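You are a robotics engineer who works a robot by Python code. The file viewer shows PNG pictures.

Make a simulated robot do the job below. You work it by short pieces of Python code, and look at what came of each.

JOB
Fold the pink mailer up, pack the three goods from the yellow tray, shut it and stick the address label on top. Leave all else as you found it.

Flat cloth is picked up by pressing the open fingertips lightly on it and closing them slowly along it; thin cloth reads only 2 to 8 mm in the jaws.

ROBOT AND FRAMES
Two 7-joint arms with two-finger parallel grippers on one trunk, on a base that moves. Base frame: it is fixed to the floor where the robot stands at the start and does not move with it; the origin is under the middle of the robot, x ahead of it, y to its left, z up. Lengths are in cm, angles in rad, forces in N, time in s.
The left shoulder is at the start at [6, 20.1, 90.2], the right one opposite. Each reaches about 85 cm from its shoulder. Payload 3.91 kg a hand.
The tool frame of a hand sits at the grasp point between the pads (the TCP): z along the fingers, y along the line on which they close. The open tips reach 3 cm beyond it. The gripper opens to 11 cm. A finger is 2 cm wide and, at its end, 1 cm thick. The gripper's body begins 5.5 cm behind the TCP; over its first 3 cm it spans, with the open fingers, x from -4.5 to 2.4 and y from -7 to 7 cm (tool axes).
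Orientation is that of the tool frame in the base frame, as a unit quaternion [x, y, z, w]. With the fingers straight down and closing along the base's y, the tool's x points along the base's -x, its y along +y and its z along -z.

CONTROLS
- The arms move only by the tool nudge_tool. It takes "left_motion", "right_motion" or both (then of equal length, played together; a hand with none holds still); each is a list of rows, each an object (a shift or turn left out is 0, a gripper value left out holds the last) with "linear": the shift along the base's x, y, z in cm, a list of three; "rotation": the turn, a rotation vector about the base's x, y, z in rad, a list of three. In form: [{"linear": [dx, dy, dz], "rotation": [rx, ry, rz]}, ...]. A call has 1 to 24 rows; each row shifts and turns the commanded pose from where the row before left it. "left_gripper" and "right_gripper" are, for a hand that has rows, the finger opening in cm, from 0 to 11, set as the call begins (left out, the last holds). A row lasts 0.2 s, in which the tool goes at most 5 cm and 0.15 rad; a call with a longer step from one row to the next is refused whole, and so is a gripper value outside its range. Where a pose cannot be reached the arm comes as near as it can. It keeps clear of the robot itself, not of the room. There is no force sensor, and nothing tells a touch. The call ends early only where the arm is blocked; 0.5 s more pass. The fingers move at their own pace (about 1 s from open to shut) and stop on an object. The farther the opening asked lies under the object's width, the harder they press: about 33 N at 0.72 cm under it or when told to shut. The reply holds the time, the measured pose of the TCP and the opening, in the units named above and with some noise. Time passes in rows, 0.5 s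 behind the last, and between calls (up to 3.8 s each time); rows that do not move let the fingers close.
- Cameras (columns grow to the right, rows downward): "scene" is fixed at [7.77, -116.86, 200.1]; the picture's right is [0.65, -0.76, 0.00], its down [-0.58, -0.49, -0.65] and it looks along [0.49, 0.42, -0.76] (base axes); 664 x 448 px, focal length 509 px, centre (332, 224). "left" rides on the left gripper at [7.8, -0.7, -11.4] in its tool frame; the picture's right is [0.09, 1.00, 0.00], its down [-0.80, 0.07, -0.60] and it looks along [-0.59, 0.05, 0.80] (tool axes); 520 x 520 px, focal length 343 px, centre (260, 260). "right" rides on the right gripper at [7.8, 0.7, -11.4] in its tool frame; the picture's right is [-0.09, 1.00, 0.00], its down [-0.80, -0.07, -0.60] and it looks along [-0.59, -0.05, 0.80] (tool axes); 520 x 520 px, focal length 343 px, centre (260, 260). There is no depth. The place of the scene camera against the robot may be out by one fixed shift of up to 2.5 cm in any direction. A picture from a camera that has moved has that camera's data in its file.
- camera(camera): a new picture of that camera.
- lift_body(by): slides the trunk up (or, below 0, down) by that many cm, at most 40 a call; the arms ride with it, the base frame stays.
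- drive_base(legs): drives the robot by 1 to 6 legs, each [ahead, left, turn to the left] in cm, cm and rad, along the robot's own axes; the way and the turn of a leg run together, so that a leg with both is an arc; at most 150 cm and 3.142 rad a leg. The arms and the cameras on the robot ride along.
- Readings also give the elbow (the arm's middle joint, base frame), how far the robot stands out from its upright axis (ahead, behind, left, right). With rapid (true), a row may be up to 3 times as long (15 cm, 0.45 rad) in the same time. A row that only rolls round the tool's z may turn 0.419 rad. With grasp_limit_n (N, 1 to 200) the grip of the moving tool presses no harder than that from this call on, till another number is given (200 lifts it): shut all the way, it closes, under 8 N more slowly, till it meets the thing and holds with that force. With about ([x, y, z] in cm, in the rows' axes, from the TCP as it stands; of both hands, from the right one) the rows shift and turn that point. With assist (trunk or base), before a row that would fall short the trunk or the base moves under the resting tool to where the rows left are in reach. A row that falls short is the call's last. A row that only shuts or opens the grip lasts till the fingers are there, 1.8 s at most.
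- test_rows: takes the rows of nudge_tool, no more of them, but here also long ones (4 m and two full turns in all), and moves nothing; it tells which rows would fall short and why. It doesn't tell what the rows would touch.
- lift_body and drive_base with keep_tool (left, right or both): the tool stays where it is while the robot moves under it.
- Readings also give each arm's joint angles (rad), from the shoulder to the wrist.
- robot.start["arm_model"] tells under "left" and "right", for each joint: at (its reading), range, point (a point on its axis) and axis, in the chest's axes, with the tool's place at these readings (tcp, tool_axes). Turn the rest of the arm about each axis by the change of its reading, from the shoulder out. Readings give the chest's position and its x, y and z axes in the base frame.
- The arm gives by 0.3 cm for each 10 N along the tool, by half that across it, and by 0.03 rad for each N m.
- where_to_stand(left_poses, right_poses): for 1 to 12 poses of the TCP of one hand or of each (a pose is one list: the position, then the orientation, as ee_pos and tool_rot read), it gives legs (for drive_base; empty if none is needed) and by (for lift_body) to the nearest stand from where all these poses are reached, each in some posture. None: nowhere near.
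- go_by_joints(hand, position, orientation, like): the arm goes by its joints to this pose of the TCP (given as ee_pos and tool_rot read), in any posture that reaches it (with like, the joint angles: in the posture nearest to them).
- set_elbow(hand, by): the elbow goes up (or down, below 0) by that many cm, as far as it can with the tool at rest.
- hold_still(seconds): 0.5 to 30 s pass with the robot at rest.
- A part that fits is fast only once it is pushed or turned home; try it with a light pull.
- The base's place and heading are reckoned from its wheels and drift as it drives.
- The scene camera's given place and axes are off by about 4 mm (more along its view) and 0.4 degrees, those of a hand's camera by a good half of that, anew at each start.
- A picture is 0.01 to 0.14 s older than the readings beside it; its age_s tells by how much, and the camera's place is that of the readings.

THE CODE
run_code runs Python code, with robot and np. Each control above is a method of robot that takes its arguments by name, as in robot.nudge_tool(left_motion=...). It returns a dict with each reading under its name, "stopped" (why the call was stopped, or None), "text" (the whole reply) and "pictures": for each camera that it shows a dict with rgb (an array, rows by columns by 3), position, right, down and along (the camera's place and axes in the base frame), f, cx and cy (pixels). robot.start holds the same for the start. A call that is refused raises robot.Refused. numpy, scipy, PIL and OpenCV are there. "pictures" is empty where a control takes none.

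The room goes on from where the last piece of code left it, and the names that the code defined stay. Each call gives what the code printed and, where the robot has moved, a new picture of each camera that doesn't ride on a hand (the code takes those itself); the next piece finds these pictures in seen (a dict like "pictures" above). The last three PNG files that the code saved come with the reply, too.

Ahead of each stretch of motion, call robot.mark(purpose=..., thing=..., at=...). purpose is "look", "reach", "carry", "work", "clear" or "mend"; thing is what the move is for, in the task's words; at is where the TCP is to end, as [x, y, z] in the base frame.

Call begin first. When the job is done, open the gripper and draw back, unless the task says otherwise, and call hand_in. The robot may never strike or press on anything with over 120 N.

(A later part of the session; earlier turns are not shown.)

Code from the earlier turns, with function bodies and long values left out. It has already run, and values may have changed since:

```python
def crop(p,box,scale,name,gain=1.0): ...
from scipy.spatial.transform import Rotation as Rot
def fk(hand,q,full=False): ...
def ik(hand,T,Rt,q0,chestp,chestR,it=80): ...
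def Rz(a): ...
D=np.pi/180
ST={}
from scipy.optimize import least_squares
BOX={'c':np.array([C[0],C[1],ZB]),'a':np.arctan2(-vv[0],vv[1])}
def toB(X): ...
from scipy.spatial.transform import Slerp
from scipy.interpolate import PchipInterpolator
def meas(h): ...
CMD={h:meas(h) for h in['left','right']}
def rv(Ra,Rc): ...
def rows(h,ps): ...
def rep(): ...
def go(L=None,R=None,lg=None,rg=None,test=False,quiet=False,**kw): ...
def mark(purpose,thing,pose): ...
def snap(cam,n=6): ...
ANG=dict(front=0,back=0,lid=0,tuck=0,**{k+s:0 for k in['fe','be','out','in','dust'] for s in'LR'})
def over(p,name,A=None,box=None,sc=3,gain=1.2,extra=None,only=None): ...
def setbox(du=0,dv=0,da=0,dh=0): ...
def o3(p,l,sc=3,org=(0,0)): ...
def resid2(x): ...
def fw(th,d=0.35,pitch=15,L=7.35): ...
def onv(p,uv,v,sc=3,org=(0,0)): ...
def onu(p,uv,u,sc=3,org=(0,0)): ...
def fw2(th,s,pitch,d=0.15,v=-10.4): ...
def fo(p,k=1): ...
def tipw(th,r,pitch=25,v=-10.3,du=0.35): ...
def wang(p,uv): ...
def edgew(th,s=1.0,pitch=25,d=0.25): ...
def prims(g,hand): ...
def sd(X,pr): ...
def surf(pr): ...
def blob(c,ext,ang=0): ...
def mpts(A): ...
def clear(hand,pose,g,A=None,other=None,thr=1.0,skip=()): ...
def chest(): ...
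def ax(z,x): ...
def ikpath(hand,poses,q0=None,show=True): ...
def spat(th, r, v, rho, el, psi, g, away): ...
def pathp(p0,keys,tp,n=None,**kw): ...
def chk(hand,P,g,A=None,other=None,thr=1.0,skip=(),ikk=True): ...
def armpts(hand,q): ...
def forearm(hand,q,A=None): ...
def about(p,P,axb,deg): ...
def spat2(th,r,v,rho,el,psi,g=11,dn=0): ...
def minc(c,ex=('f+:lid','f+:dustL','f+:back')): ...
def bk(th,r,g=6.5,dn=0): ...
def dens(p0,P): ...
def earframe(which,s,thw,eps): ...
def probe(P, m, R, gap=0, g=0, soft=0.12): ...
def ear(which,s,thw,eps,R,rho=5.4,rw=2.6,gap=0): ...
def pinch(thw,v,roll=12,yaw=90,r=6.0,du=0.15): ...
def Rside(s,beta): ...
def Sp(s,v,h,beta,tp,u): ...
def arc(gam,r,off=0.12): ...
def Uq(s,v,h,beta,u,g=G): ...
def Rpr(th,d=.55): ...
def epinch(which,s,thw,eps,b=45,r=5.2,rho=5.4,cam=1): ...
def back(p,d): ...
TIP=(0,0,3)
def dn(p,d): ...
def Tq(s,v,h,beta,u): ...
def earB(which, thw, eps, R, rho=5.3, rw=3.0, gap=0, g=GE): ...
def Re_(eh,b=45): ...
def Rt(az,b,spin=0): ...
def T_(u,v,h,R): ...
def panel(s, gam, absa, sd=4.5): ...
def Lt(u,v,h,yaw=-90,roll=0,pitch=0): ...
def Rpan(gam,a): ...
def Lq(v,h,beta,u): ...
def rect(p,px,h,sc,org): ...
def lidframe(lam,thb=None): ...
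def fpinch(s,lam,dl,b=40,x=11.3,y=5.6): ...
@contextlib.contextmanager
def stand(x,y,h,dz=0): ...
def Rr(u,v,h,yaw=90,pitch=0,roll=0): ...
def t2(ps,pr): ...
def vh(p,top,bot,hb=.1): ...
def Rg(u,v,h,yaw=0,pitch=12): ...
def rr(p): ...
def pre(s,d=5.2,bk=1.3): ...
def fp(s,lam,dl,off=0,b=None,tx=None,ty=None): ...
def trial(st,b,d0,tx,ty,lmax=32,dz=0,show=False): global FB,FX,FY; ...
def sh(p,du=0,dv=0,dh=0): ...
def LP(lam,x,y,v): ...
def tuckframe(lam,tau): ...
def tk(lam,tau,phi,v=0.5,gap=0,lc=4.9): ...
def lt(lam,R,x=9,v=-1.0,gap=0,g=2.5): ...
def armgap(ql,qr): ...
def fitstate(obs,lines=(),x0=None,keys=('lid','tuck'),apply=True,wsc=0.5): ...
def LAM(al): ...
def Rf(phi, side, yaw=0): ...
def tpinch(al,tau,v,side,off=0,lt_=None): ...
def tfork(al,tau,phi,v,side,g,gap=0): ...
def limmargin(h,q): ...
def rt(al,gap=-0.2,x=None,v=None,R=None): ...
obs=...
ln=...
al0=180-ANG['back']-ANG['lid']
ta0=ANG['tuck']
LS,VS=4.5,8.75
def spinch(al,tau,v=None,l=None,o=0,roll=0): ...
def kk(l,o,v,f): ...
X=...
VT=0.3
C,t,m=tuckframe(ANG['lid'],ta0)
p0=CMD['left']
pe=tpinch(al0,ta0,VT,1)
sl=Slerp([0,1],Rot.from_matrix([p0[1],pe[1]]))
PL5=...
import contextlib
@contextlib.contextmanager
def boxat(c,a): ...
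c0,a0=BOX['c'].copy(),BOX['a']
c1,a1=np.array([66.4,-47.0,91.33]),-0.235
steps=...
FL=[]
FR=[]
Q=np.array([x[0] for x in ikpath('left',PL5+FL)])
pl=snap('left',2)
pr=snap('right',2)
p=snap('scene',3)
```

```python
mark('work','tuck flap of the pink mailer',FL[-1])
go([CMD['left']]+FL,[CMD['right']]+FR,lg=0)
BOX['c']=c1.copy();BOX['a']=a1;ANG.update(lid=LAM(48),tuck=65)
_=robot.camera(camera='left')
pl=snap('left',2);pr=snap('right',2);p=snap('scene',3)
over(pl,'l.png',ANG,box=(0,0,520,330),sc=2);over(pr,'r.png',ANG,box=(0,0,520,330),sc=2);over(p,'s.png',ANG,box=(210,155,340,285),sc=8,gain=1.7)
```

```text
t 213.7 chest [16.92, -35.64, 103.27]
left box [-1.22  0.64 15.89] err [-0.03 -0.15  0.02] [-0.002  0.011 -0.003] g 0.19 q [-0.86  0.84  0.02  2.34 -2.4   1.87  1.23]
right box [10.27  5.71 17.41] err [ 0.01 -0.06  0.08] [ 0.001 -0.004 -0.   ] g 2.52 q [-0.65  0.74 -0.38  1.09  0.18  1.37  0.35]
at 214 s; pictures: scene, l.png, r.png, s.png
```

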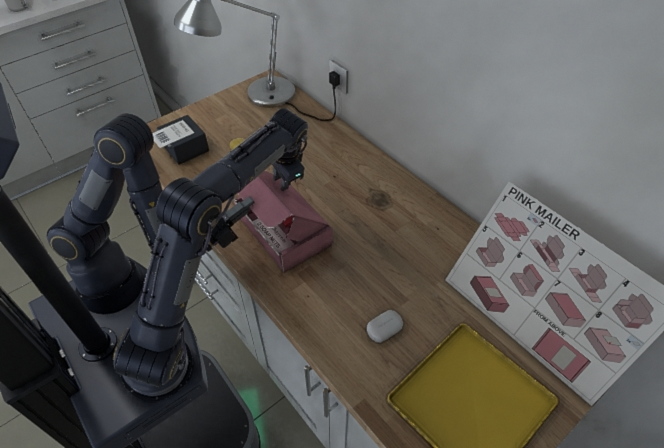

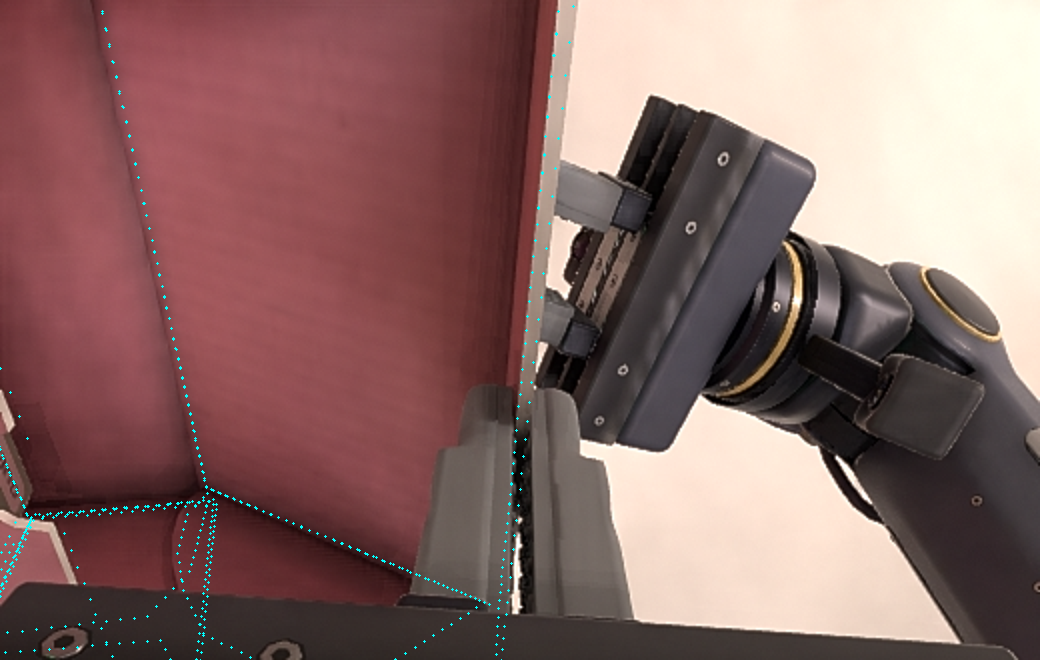

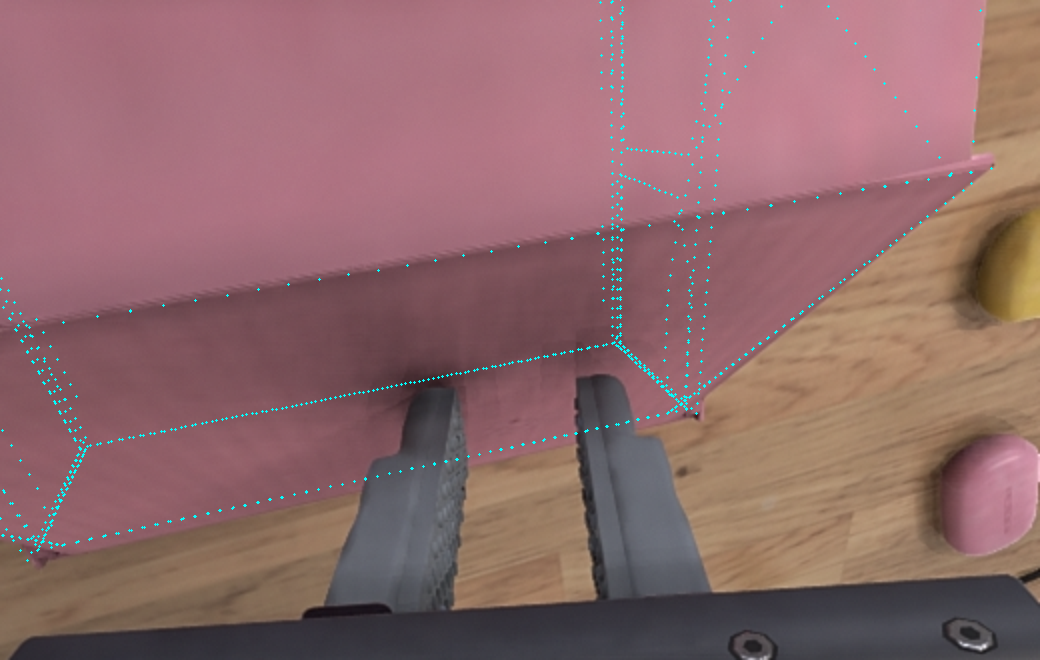

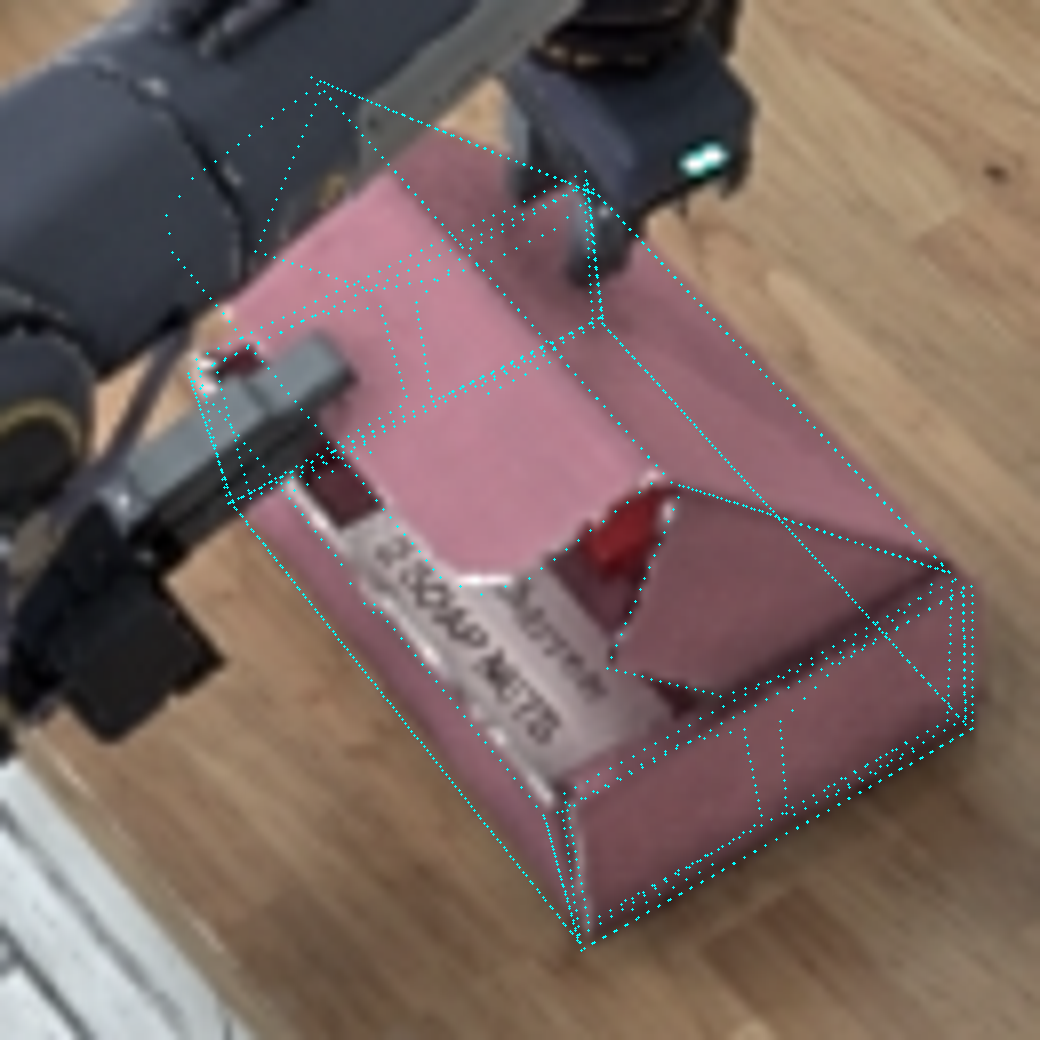

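```python
pl=snap('left',4);pr=snap('right',4);p=snap('scene',4)
crop(pl,(0,0,300,330),3,'l.png',1.4);crop(pr,(0,0,520,330),2,'r.png',1.25)
obs=o3(pr,[((995,162),('lid',2)),((700,420),(7.75,11.87,7.45)),((38,568),(7.75,-11.87,7.45))],2)
obs+=o3(pl,[((203,488),('lid',0))],2)
obs+=o3(p,[((668,478),('lid',1)),((950,567),('lid',0)),((585,940),(-7.75,-11.87,-.2)),((980,718),(7.75,-11.87,-.2)),((612,662),('dustR',5))],8,(210,155))
ln=[(pl,(567/2,0),(('tuck',3),('tuck',4))),(pl,(527/2,385/2),(('tuck',3),('tuck',4))),(pl,(540/2,0),(('lid',1),('lid',2))),(pl,(95/2,0),(('lid',0),('lid',3))),(pr,(80/2,553/2),(('lid',0),('lid',3))),(pr,(550/2,445/2),(('lid',0),('lid',3))),(pr,(0,325/2),(('lid',1),('lid',2))),(pl,(65/2,555/2),(('front',1),('front',7)))]
fitstate(obs,ln,keys=('lid','tuck','back','front'))
print(180-ANG['back']-ANG['lid']);rep()
C,t,m=tuckframe(ANG['lid'],ANG['tuck']);T,R=meas('left');X=toB(T+3*R[:,2]);print('tip l',(X-C)@t,'off',(X-C)@m,X[1])
H,e,n=lidframe(ANG['lid']);T,R=meas('right');X=toB(T+R@np.array([1,-2.25,3]));print('right x',(X-H)@e,'off',-(X-H)@n,X[1])
over(p,'s.png',ANG,box=(210,155,340,285),sc=8,gain=1.7)
```

```text
fit [ 3.9500e-01  2.0100e-01 -2.0000e-03  4.2006e+01  6.2388e+01  9.1430e+01
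  8.0931e+01] res [-0.09  0.04  0.13  0.06 -0.08  0.03  0.13 -0.29 -0.02  0.09  0.04 -0.01
  0.08  0.1   0.01  0.13 -0.07  0.1   0.   -0.    0.19  0.16 -0.18  0.
 -0.01  0.  ]
46.564525422468954
left box [-10.14  -0.06  15.89] err [-0.06 -0.13  0.02] [ 0.001  0.011 -0.003] g 0.19 q [-0.86  0.84  0.02  2.34 -2.4   1.87  1.23]
right box [ 2.23  2.08 17.41] err [-0.01 -0.06  0.08] [-0.    -0.004 -0.   ] g 2.52 q [-0.65  0.74 -0.38  1.09  0.18  1.37  0.35]
tip l 4.661127706205602 off 0.14153803560059466 -0.06187687901530084
right x 9.221511214527705 off 0.17208359170908022 0.7367856755657743
at 214 s; pictures: l.png, r.png, s.png
```

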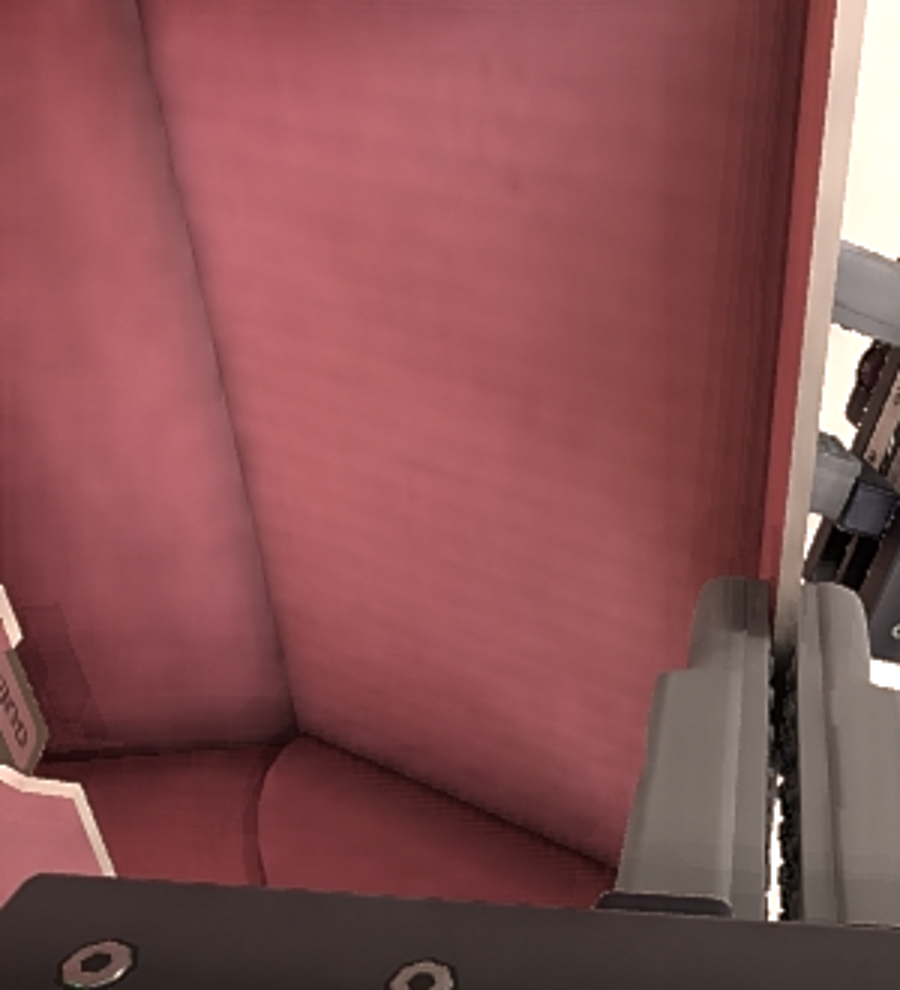

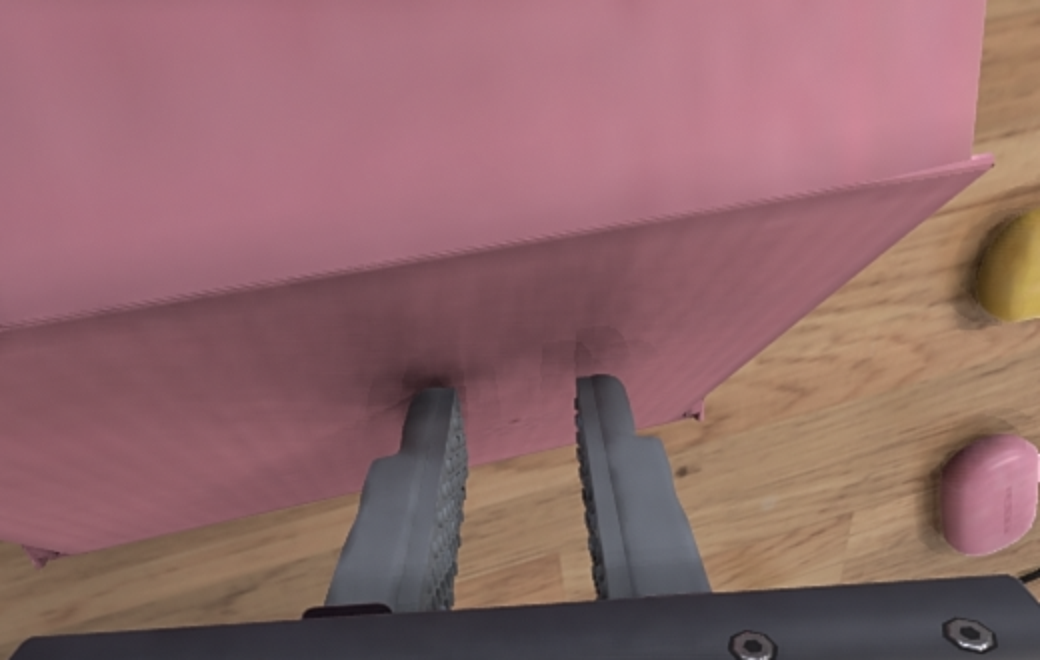

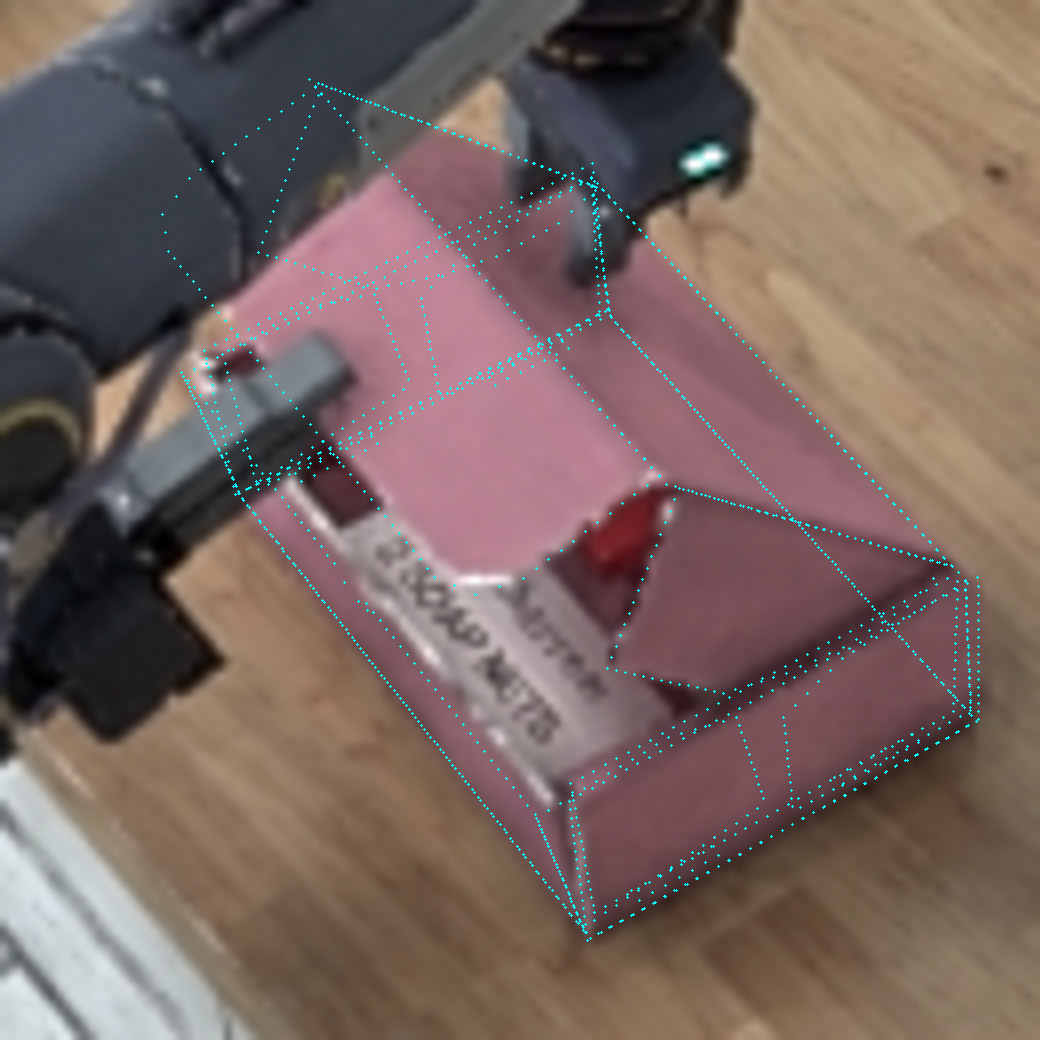

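```python
setbox(-0.15,0,0);ANG.update(back=90.4,front=85.0,tuck=62.8);ANG['lid']=LAM(47)
C,t,m=tuckframe(ANG['lid'],ANG['tuck']);T,R=CMD['left'];X=toB(T+3*R[:,2]);print('cmd tip l',(X-C)@t,'off',(X-C)@m,X[1])
H,e,n=lidframe(ANG['lid']);T,R=CMD['right'];X=toB(T+R@np.array([1,-2.25,3]));print('cmd right x',(X-H)@e,'off',-(X-H)@n,X[1])
VR=0.3;VT=0.05
PR6=[rt(47,0.1,7.6),rt(47,0.12,5.0),rt(47,0.0,3.5)]
XR=3.5
fork=[(46.6,64.5,-11,.9,-.03),(45.8,68.5,-3,2.6,-.06),(44.5,74,5,4.3,-.1),(42.6,80,13,5,-.12),(40,86.5,21,5,-.15),(37,93,28,5,-.18),(33.8,99,33,5,-.2),(31.3,103,35,5,-.2),(30.3,104.5,35,5,-.2)]
K=[tfork(a,b,c,VT,1,g) for a,b,c,g,_ in fork];KR=[rt(a,gp) for a,b,c,g,gp in fork]
print([(round(float(np.linalg.norm(b[0]-a[0])),1),round(float(np.linalg.norm(rv(a[1],b[1]))),3)) for a,b in zip([CMD['left']]+K,K)])
for f,a,b in zip(fork,K,KR):
    A={'lid':LAM(f[0]),'tuck':f[1]};print(f,clear('left',a,5,A,other=(b,2.5),thr=1.2),clear('right',b,2.5,A,thr=.5))
print(robot.test_rows(left_motion=rows('left',[CMD['left']]*3+K),right_motion=rows('right',PR6+KR))['text'])
```

```text
cmd tip l 4.685725472229329 off 0.07990325011648648 0.08222579752575238
cmd right x 9.153320262825268 off 0.060015678304220284 0.801329130688629
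[(0.3, 0.105), (1.0, 0.14), (1.2, 0.14), (0.8, 0.14), (0.6, 0.14), (0.7, 0.122), (0.7, 0.087), (0.6, 0.035), (0.3, 0.0)]
(46.6, 64.5, -11, 0.9, -0.03) {} {'f-:lid': 0.1}
(45.8, 68.5, -3, 2.6, -0.06) {'f+:tuck': 1.1} {'f-:lid': 0.1}
(44.5, 74, 5, 4.3, -0.1) {'f+:tuck': 0.3} {'f-:lid': 0.1}
(42.6, 80, 13, 5, -0.12) {'f+:tuck': 0.0} {'f-:lid': 0.1}
(40, 86.5, 21, 5, -0.15) {'f-:front': 1.0, 'f+:tuck': 0.0} {'f-:lid': 0.1}
(37, 93, 28, 5, -0.18) {'f-:front': 1.1, 'f+:tuck': 0.1} {'f-:lid': 0.0}
(33.8, 99, 33, 5, -0.2) {'f+:tuck': 0.1} {'f-:lid': 0.0}
(31.3, 103, 35, 5, -0.2) {'f+:tuck': 0.1} {'f-:lid': 0.0}
(30.3, 104.5, 35, 5, -0.2) {'f+:tuck': 0.1} {'f-:lid': 0.0}
every row is in reach
at 214 s; pictures: scene
```

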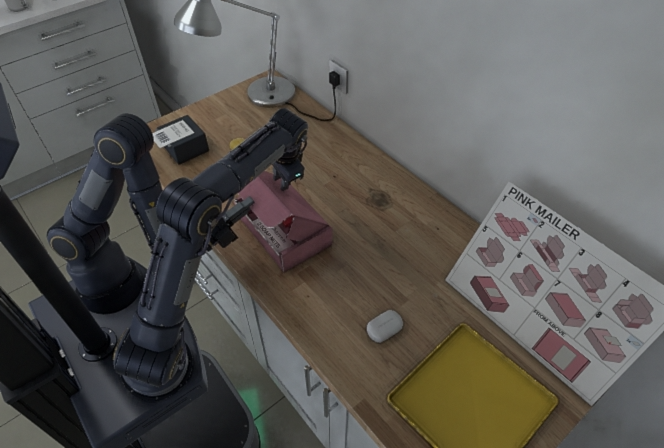

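```python
fork=[(47,63,-13,2.2,0),(46.6,65,-6,4.4,-.03),(45.6,69.5,2,5,-.06),(44,75.5,10,5,-.1),(41.8,82,18,5,-.13),(39,88.5,25.5,5,-.16),(36,95,31.5,5,-.18),(33,100.5,35,5,-.2),(31,103.5,35,5,-.2),(30.3,104.5,35,5,-.2)]
K=[tfork(a,b,c,VT,1,g) for a,b,c,g,_ in fork];KR=[rt(a,gp) for a,b,c,g,gp in fork]
for f,a,b in zip(fork,K,KR):
    A={'lid':LAM(f[0]),'tuck':f[1]};print(f,clear('left',a,5,A,other=(b,2.5),thr=1.2))
mark('work','tuck flap of the pink mailer',K[-1])
go(None,PR6)
go([CMD['left']]+K,[CMD['right']]+KR,lg=5)
ANG.update(lid=LAM(30.3),tuck=104.5)
_=robot.camera(camera='left')
pl=snap('left',3);pr=snap('right',2);p=snap('scene',3)
over(pl,'l.png',ANG,box=(0,0,520,330),sc=2);over(pr,'r.png',ANG,box=(0,0,520,330),sc=2);over(p,'s.png',ANG,box=(210,155,340,285),sc=8,gain=1.7)
```

```text
(47, 63, -13, 2.2, 0) {}
(46.6, 65, -6, 4.4, -0.03) {'f+:tuck': 0.3}
(45.6, 69.5, 2, 5, -0.06) {'f+:tuck': 0.0}
(44, 75.5, 10, 5, -0.1) {'f+:tuck': 0.0}
(41.8, 82, 18, 5, -0.13) {'f+:tuck': 0.0}
(39, 88.5, 25.5, 5, -0.16) {'f+:tuck': 0.0}
(36, 95, 31.5, 5, -0.18) {'f+:tuck': 0.1}
(33, 100.5, 35, 5, -0.2) {'f+:tuck': 0.1}
(31, 103.5, 35, 5, -0.2) {'f+:tuck': 0.1}
(30.3, 104.5, 35, 5, -0.2) {'f+:tuck': 0.1}
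t 214.8 chest [16.9, -35.61, 103.27]
left box [-9.960e+00 -1.000e-02  1.592e+01] err [-0.03 -0.09  0.05] [ 0.002  0.015 -0.002] g 0.19 q [-0.86  0.84  0.02  2.34 -2.4   1.86  1.23]
right box [ 6.35  1.51 13.38] err [ 0.05 -0.13  0.14] [-0.    -0.002  0.   ] g 2.45 q [-0.56  0.86 -0.36  0.99  0.2   1.34  0.29]
t 218.2 chest [16.9, -35.59, 103.32]
left box [-10.94  -0.17  10.05] err [-0.14 -0.22  0.14] [ 0.001 -0.002  0.003] g 5.04 q [-0.78  0.46  0.16  2.24 -1.71  0.93  0.6 ]
right box [ 5.56  1.61 12.31] err [ 0.03 -0.03  0.02] [-0.    -0.002  0.   ] g 2.54 q [-0.57  0.84 -0.36  1.06  0.2   1.29  0.29]
at 218 s; pictures: scene, l.png, r.png, s.png
```

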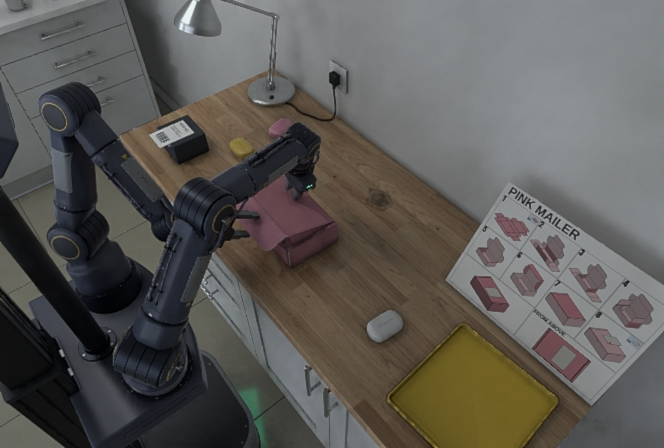

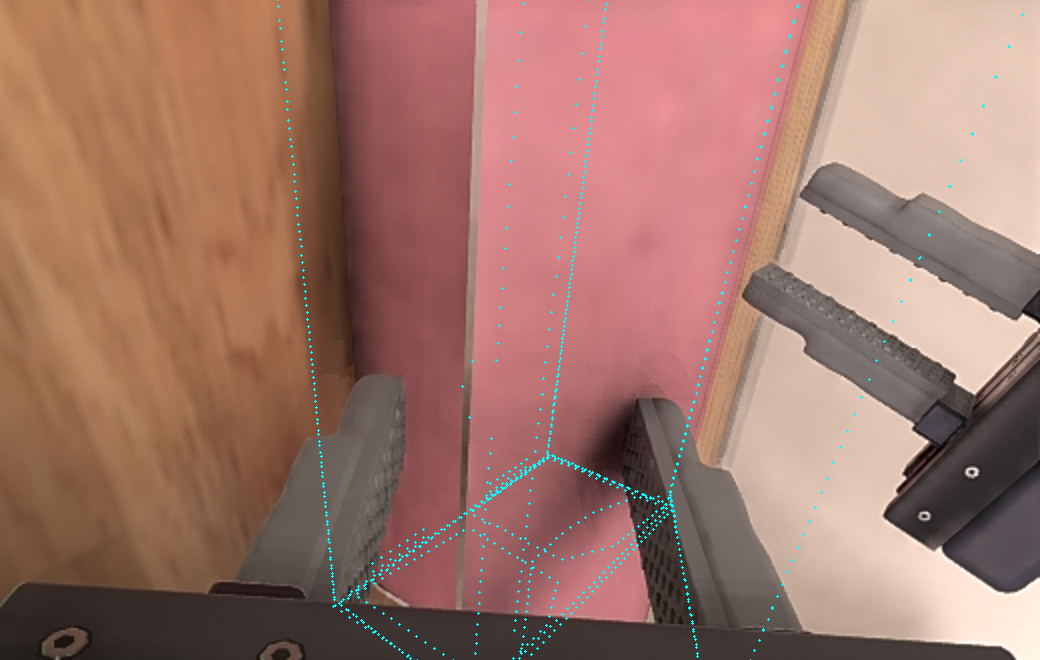

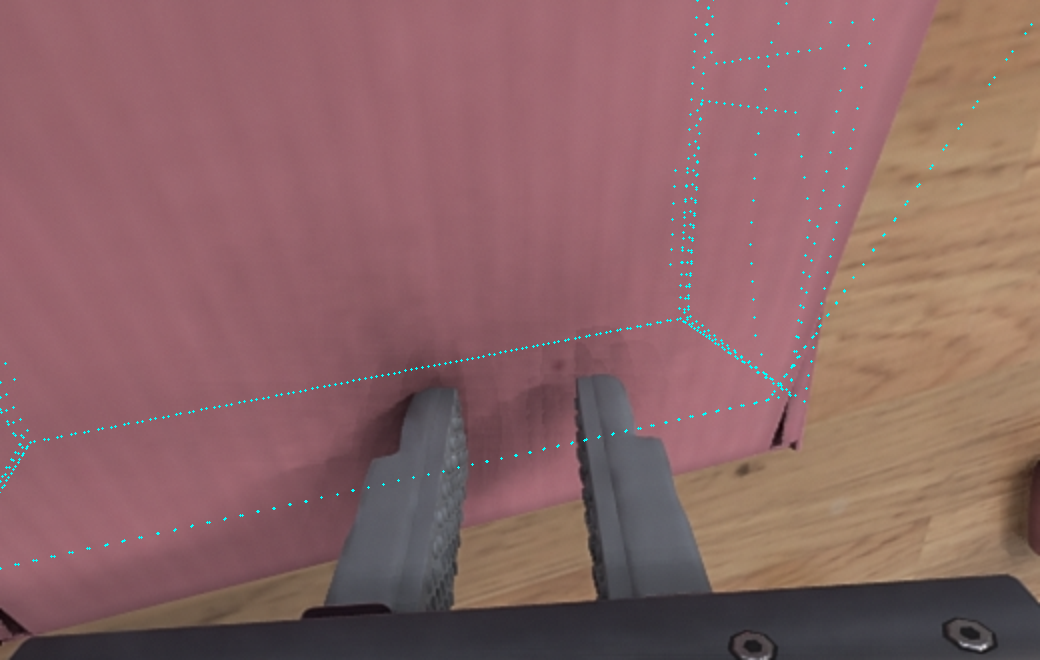

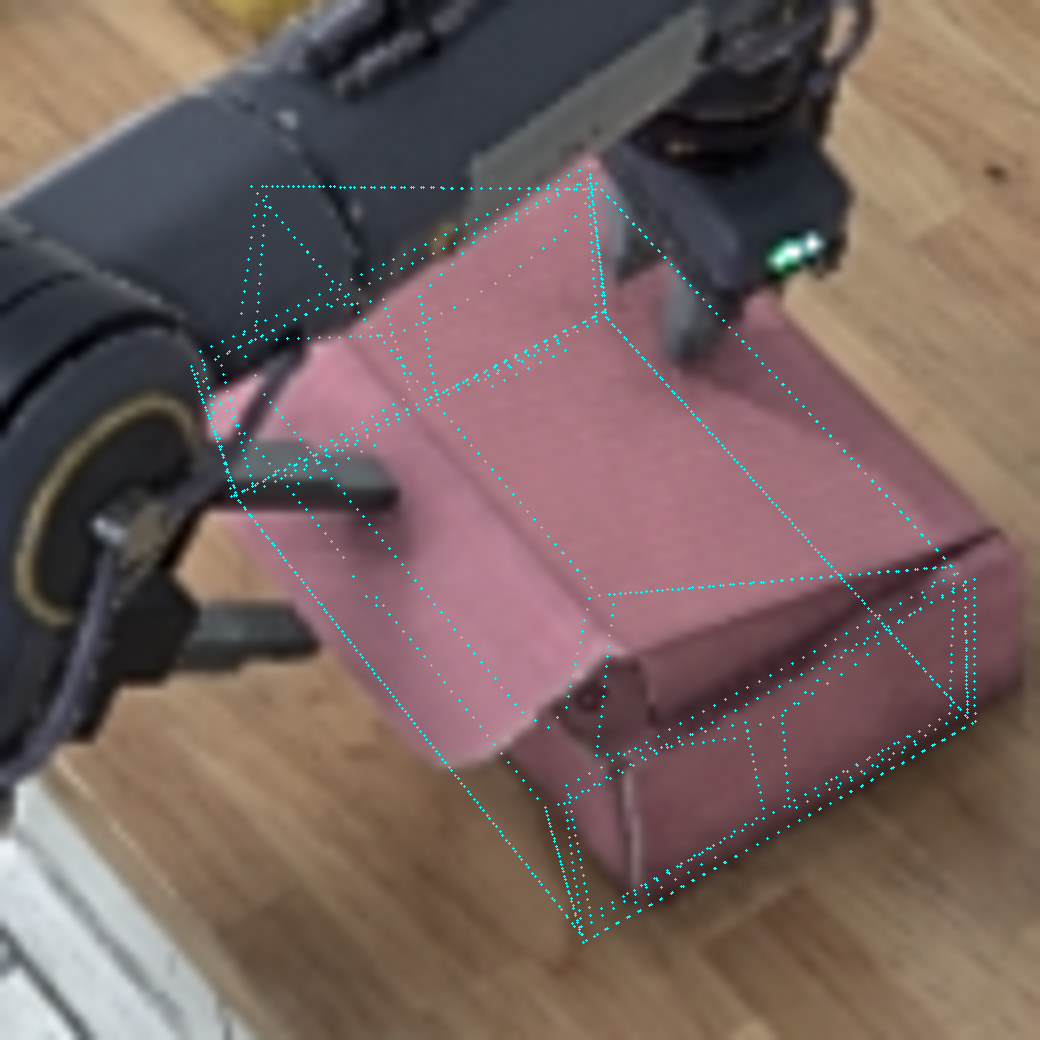

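```python
pl=snap('left',4);pr=snap('right',4);p=snap('scene',4)
obs=o3(pr,[((772,448),('lid',3)),((797,449),(7.75,11.87,7.45)),((30,634),('lid',0))],2)
obs+=o3(p,[((615,657),('lid',1)),((1003,530),('lid',0)),((635,895),(-7.75,-11.87,-.2)),((1025,680),(7.75,-11.87,-.2)),((440,766),('tuck',3))],8,(210,155))
ln=[(pl,(481/2,0),(('tuck',3),('tuck',4))),(pl,(460/2,590/2),(('tuck',3),('tuck',4))),(pl,(803/2,0),(('lid',1),('lid',2))),(pl,(700/2,400/2),(('lid',1),('lid',2))),(pr,(938/2,0),(('lid',2),('lid',3))),(pl,(332/2,0),((-7.77,-11.45,-.2),(-7.77,11.45,-.2))),(pl,(353/2,340/2),((-7.77,-11.45,-.2),(-7.77,11.45,-.2)))]
fitstate(obs,ln,x0=[2,0,0,75,35,90],keys=('lid','tuck','back'))
print(180-ANG['back']-ANG['lid'],BOX);rep()
C,t,m=tuckframe(ANG['lid'],ANG['tuck']);T,R=meas('left');X=toB(T+R@np.array([0,2.5,3]));print('tip l',(X-C)@t,'off',(X-C)@m,X)
H,e,n=lidframe(ANG['lid']);T,R=meas('right');X=toB(T+R@np.array([1,-2.25,3]));print('right x',(X-H)@e,'off',-(X-H)@n,X)
over(pl,'l.png',ANG,box=(0,0,520,330),sc=2);over(pr,'r.png',ANG,box=(0,0,520,330),sc=2);over(p,'s.png',ANG,box=(220,155,350,285),sc=8,gain=1.7)
```

```text
fit [2.0550e+00 9.0000e-02 2.0000e-02 7.3445e+01 3.7414e+01 9.0843e+01] res [-0.14  0.07  0.24  0.07  0.13  0.01  0.21  0.02 -0.01  0.03  0.19  0.34
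  0.05  0.21 -0.39 -0.08 -0.1  -0.09  0.1   0.07  0.   -0.04  0.05]
15.711947691726962 {'c': array([ 68.70330096, -47.25650902,  91.33      ]), 'a': np.float64(-0.2176842868556754)}
left box [-13.    -0.    10.05] err [-0.14 -0.21  0.14] [ 0.001 -0.002  0.003] g 5.04 q [-0.78  0.46  0.16  2.24 -1.71  0.93  0.6 ]
right box [ 3.54  1.45 12.31] err [ 0.03 -0.03  0.02] [-0.    -0.002  0.   ] g 2.54 q [-0.57  0.84 -0.36  1.06  0.2   1.29  0.29]
tip l 2.459473190272008 off 0.19898827998197324 [-9.10978053 -0.06709407 10.38603312]
right x 5.2957230779456825 off 0.29212286796430603 [2.5253353  0.130647   8.80451671]
at 218 s; pictures: l.png, r.png, s.png
```

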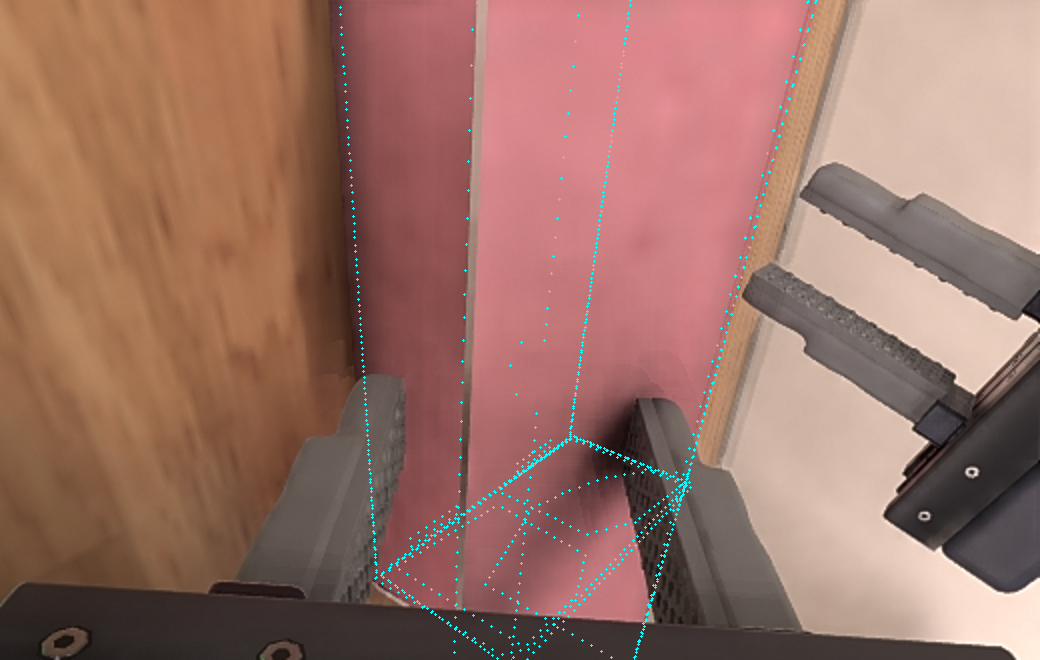

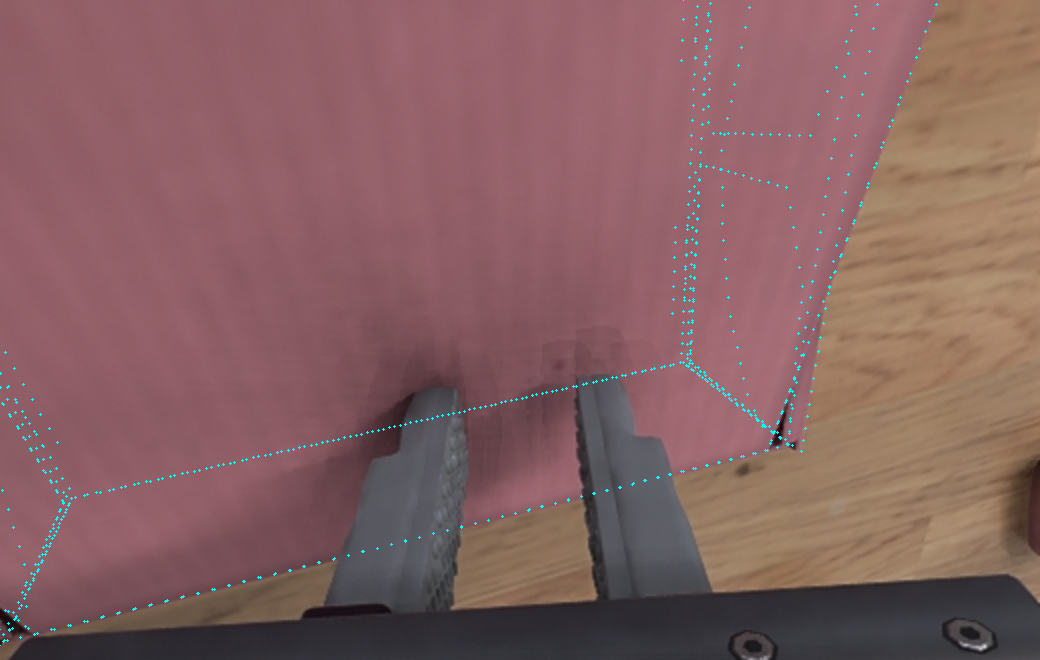

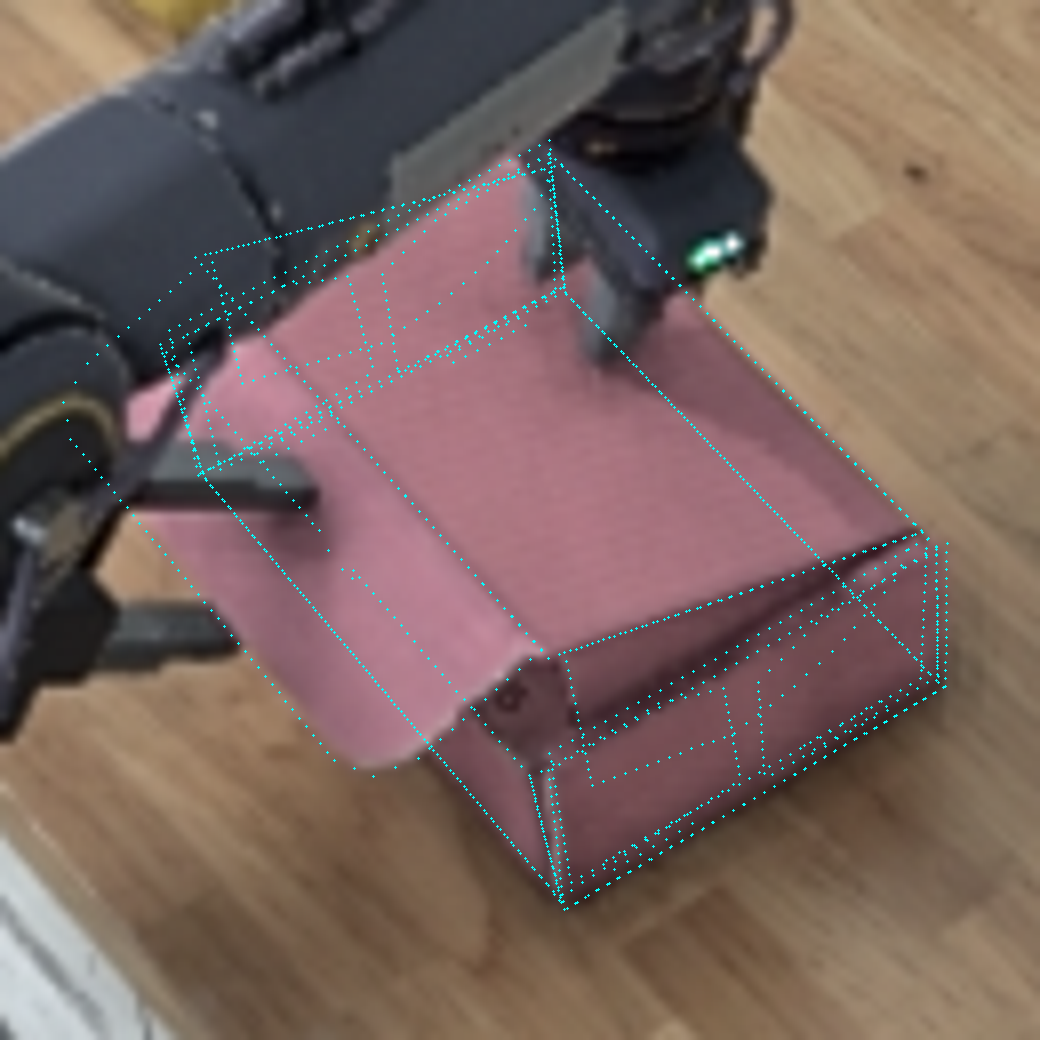

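```python
setbox(-0.1,0.05,-0.004);ANG['back']=90.6;ANG['lid']=LAM(15.9)
LS,VS=4.35,8.75
seqS=[(32,26),(32,34),(32,42),(32,50),(32,58),(32,66),(31.8,74),(31.4,82),(30.8,90),(30,96),(29,99.5),(25,99)]
PS=[spinch(a,b) for a,b in seqS]
q0=np.array(ST['left_joint angles'])
cp,cR=chest()
for seed in[[-0.1,0.3,0.2,1.9,-1.5,-1.3,0.6],[0.2,0.6,0.6,1.9,-1.8,-1.3,0.6],[-0.3,0.5,-0.5,1.9,-1.0,-1.3,0.3],[0.5,0.9,1.0,1.9,-2.2,-1.5,0.8],[-0.1,0.3,0.2,1.9,1.5,1.3,-2.6]]:
    q,e=ik('left',*PS[0],seed,cp,cR);Q=ikpath('left',PS,q)
    print(q.round(2),round(e,2),'->',Q[-1][0].round(2),round(max(x[1] for x in Q),2),forearm('left',Q[-1][0]))
```

```text
[ 0.22  0.54 -0.02  1.81 -1.99 -1.51 -0.7 ] 0.02 -> [ 0.36  0.73  0.11  1.73 -2.07 -1.43 -2.17] 0.02 (array([-26.7,  36.6,  33. ]), array([-7.1, 32.2,  9.2]), {'ysoap': 11.2, 'psoap': 23.5, 'wsoap': 69.4, 'printer': 9.3})
[ 0.59  0.58  0.46  1.81 -2.16 -1.32 -0.6 ] 0.0 -> [ 0.72  0.83  0.64  1.73 -2.35 -1.19 -1.99] 0.02 (array([-29.3,  43.9,  27.8]), array([-7.1, 32.2,  9.2]), {'ysoap': 11.2, 'psoap': 23.5, 'wsoap': 69.4, 'printer': 8.6})
[-0.27  0.64 -0.69  1.81 -1.78 -1.81 -0.8 ] 0.0 -> [-0.12  0.81 -0.56  1.73 -1.78 -1.78 -2.3 ] 0.01 (array([-23.4,  25.9,  35. ]), array([-7.1, 32.3,  9.2]), {'ysoap': 11.2, 'psoap': 23.5, 'wsoap': 69.2, 'printer': 9.3})
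[ 0.98  0.83  1.07  1.81 -2.54 -1.05 -0.31] 0.0 -> [ 1.    1.11  1.13  1.73 -2.83 -0.98 -1.61] 0.02 (array([-31.7,  49.6,  17.4]), array([-7.1, 32.2,  9.2]), {'ysoap': 11.2, 'psoap': 23.5, 'wsoap': 69.4, 'printer': 5.4})
[ 1.11  1.2   1.48  1.81  0.03  0.92 -2.97] 0.0 -> [ 0.86  2.03  2.3   2.   -1.39  1.41 -2.97] 9.87 (array([-28. ,  37. ,  -9.9]), array([-13.9,  29.7,  16.9]), {'ysoap': 20.8, 'psoap': 32.9, 'wsoap': 68.8, 'printer': 9.5})
at 218 s; pictures: none, as the robot has not moved
```

```python
def fkw(hand,q):
    cp,cR=chest();p,R=fk(hand,np.array(q))[:2];return cp+cR@p,cR@R
ALp,TAp=17.5,27
pe=spinch(ALp,TAp);p0=CMD['left']
qe,e=ik('left',*spinch(ALp,TAp,v=11.5),[0.15,0.54,-0.1,1.85,-1.95,-1.5,-0.7],cp,cR);print(qe.round(2),e)
pa=sh(back(p0,1.5),0,1,2);qa,e=ik('left',*pa,q0,cp,cR);print(qa.round(2))
for s in np.linspace(0,1,11):
    P_,R_=fkw('left',qa+s*(qe-qa));Rb_=Rz(-BOX['a'])@R_
    print(round(s,1),toB(P_+3*R_[:,2]).round(1),'z',Rb_[:,2].round(2),'x',Rb_[:,0].round(2),'q6',round((qa+s*(qe-qa))[5],2))
```

```text
[ 0.27  0.61 -0.11  1.84 -2.04 -1.57 -1.12] 0.0001663247558323577
[-0.78  0.35  0.18  2.25 -1.61  0.92  0.47]
0.0 [-11.5   1.1  11. ] z [ 0.82 -0.01 -0.57] x [ 0.02  1.   -0.  ] q6 0.92
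0.1 [-9.7 -0.8  8.6] z [ 0.74 -0.15 -0.65] x [ 0.19  0.98 -0.01] q6 0.67
0.2 [-8.2 -2.2  6.8] z [ 0.66 -0.29 -0.69] x [ 0.37  0.93 -0.05] q6 0.42
0.3 [-7.1 -3.   5.7] z [ 0.57 -0.44 -0.7 ] x [ 0.53  0.84 -0.09] q6 0.17
0.4 [-6.3 -3.2  5.1] z [ 0.48 -0.57 -0.67] x [ 0.68  0.73 -0.14] q6 -0.08
0.5 [-5.9 -2.7  5.1] z [ 0.39 -0.69 -0.61] x [ 0.8   0.58 -0.16] q6 -0.33
0.6 [-6.  -1.4  5.6] z [ 0.3  -0.8  -0.53] x [ 0.89  0.43 -0.15] q6 -0.58
0.7 [-6.5  0.7  6.5] z [ 0.21 -0.88 -0.42] x [ 0.95  0.29 -0.12] q6 -0.83
0.8 [-7.5  3.6  7.7] z [ 0.14 -0.95 -0.29] x [ 0.99  0.16 -0.05] q6 -1.08
0.9 [-8.9  7.2  9.2] z [ 0.06 -0.99 -0.15] x [1.   0.06 0.05] q6 -1.33
1.0 [-10.9  11.5  10.8] z [ 0. -1. -0.] x [0.99 0.   0.17] q6 -1.57
at 218 s; pictures: none, as the robot has not moved
```

```python
tipb=lambda p_:toB(p_[0]+3*p_[1][:,2])
X0=tipb(p0);Xe=tipb(pe);print(X0,Xe)
keysP=np.array([X0,X0+[-.1,.1,1.0],X0+[-1.0,.9,2.6],[-13.6,3.8,13.2],[-15.0,8.5,14.0],[-14.0,12.6,13.6],[-12.0,13.6,12.2],[Xe[0],12.2,Xe[2]+.1],[Xe[0],11.0,Xe[2]]])
ks=np.array([0,1,2,3.8,6,8.5,11,13.5,15.]);fP=PchipInterpolator(ks,keysP)
qe,e=ik('left',*spinch(ALp,TAp,v=11.0),[0.15,0.54,-0.1,1.85,-1.95,-1.5,-0.7],cp,cR)
fs=PchipInterpolator([0,1,2,3,13,14,15],[0,.01,.05,.125,.92,.98,1])
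Pq=[];q=q0.copy();QQ=[]
for k in range(1,16):
    s=float(fs(k));qn=q0+s*(qe-q0)
    def f(x):
        qq=np.r_[x,qn[4:]];P_,R_=fkw('left',qq);return np.r_[10*(toB(P_+3*R_[:,2])-fP(k)),3*(x[2]-qn[2])]
    q=np.r_[least_squares(f,q[:4]).x,qn[4:]];QQ.append(q);R_=fkw('left',q)[1]
    Pq.append(T_(*fP(k),R_))
PL7=Pq[:-1]+[spinch(ALp,TAp,v=11.0),spinch(ALp,TAp,v=9.5),pe]
print([(round(float(np.linalg.norm(b[0]-a[0])),1),round(float(np.linalg.norm(rv(a[1],b[1]))),3)) for a,b in zip([p0]+PL7,PL7)])
for p_,q in zip(PL7,QQ): print(tipb(p_).round(1),(Rz(-BOX['a'])@p_[1][:,2]).round(2),q.round(2))
A7={'lid':LAM(ALp),'tuck':TAp}
chk('left',PL7,5,A7,other=(CMD['right'],2.5),thr=1.3)
print(np.round([x[0] for x in ikpath('left',PL7)],2))
```

```text
[-10.30139035   0.07274762   8.18613325] [-10.87843593   8.75        10.83712926]
[(1.0, 0.018), (2.1, 0.081), (2.7, 0.133), (2.5, 0.115), (2.6, 0.092), (2.3, 0.079), (2.1, 0.075), (2.0, 0.088), (1.4, 0.123), (1.6, 0.146), (1.4, 0.166), (1.3, 0.187), (1.3, 0.197), (0.9, 0.183), (0.9, 0.077), (1.5, 0.0), (0.8, 0.0)]
[-10.4   0.2   9.2] [ 0.82 -0.03 -0.57] [-0.77  0.43  0.16  2.24 -1.71  0.91  0.58]
[-11.3   1.   10.8] [ 0.82 -0.1  -0.56] [-0.75  0.31  0.15  2.3  -1.73  0.81  0.51]
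[-12.6   2.4  12.3] [ 0.8  -0.22 -0.56] [-0.7   0.14  0.13  2.37 -1.75  0.62  0.38]
[-13.8   4.2  13.3] [ 0.77 -0.32 -0.55] [-0.6  -0.01  0.1   2.43 -1.77  0.42  0.25]
[-14.6   6.4  13.8] [ 0.75 -0.39 -0.53] [-0.47 -0.13  0.08  2.47 -1.8   0.22  0.11]
[-15.    8.5  14. ] [ 0.73 -0.45 -0.52] [-0.31 -0.22  0.06  2.49 -1.83  0.01 -0.03]
[-14.8  10.5  13.9] [ 0.7  -0.5  -0.51] [-0.14 -0.24  0.04  2.48 -1.85 -0.2  -0.18]
[-14.3  12.1  13.7] [ 0.67 -0.56 -0.49] [ 0.02 -0.21  0.02  2.44 -1.88 -0.41 -0.32]
[-13.7  12.9  13.4] [ 0.61 -0.65 -0.46] [ 0.14 -0.13 -0.01  2.38 -1.91 -0.61 -0.46]
[-12.8  13.4  12.8] [ 0.53 -0.74 -0.41] [ 0.23 -0.01 -0.03  2.29 -1.93 -0.81 -0.6 ]
[-12.   13.6  12.2] [ 0.43 -0.84 -0.34] [ 0.29  0.14 -0.05  2.2  -1.96 -1.01 -0.74]
[-11.4  13.3  11.6] [ 0.32 -0.92 -0.24] [ 0.32  0.29 -0.07  2.09 -1.98 -1.19 -0.86]
[-10.9  12.6  11.1] [ 0.19 -0.97 -0.13] [ 0.31  0.44 -0.09  1.98 -2.01 -1.36 -0.98]
[-10.9  11.8  10.9] [ 0.06 -1.   -0.03] [ 0.29  0.56 -0.1   1.88 -2.02 -1.51 -1.08]
[-10.9  11.   10.8] [-0. -1.  0.] [ 0.26  0.61 -0.11  1.84 -2.03 -1.56 -1.12]
0 0.0 [-0.77  0.43  0.16  2.24 -1.71  0.91  0.58] {'f+:tuck': -0.0}
1 0.0 [-0.74  0.31  0.17  2.3  -1.73  0.81  0.51] {'f-:tuck': 1.0}
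2 0.0 [-0.67  0.14  0.16  2.37 -1.75  0.62  0.38] {'f-:tuck': 0.4}
13 0.0 [ 0.05  0.6  -0.42  1.88 -1.93 -1.65 -1.14] {'wrist:printer': 1.3}
14 0.0 [ 0.05  0.64 -0.39  1.84 -1.94 -1.69 -1.17] {'f-:front': 1.0, 'f-:feL': 1.1}
15 0.0 [ 0.02  0.65 -0.38  1.86 -1.92 -1.66 -1.18] {'f-:front': 1.0, 'f-:feL': 1.0}
16 0.0 [ 0.01  0.65 -0.37  1.87 -1.9  -1.64 -1.18] {'f-:front': 1.0, 'f-:feL': 1.0}
[[-0.77  0.43  0.16  2.24 -1.71  0.91  0.58]
 [-0.74  0.31  0.17  2.3  -1.73  0.81  0.51]
 [-0.67  0.14  0.16  2.37 -1.75  0.62  0.38]
 [-0.6  -0.01  0.11  2.43 -1.77  0.42  0.25]
 [-0.52 -0.13  0.04  2.47 -1.8   0.23  0.11]
 [-0.35 -0.22  0.03  2.49 -1.8   0.02 -0.06]
 [-0.26 -0.24 -0.06  2.48 -1.9  -0.17 -0.14]
 [-0.23 -0.22 -0.2   2.44 -1.94 -0.35 -0.27]
 [-0.22 -0.14 -0.33  2.38 -1.95 -0.56 -0.43]
 [-0.19 -0.01 -0.45  2.29 -1.94 -0.81 -0.6 ]
 [-0.13  0.15 -0.51  2.2  -1.92 -1.07 -0.76]
 [-0.06  0.33 -0.51  2.09 -1.9  -1.31 -0.91]
 [ 0.    0.48 -0.47  1.98 -1.91 -1.51 -1.04]
 [ 0.05  0.6  -0.42  1.88 -1.93 -1.65 -1.14]
 [ 0.05  0.64 -0.39  1.84 -1.94 -1.69 -1.17]
 [ 0.02  0.65 -0.38  1.86 -1.92 -1.66 -1.18]
 [ 0.01  0.65 -0.37  1.87 -1.9  -1.64 -1.18]]
at 218 s; pictures: none, as the robot has not moved
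```

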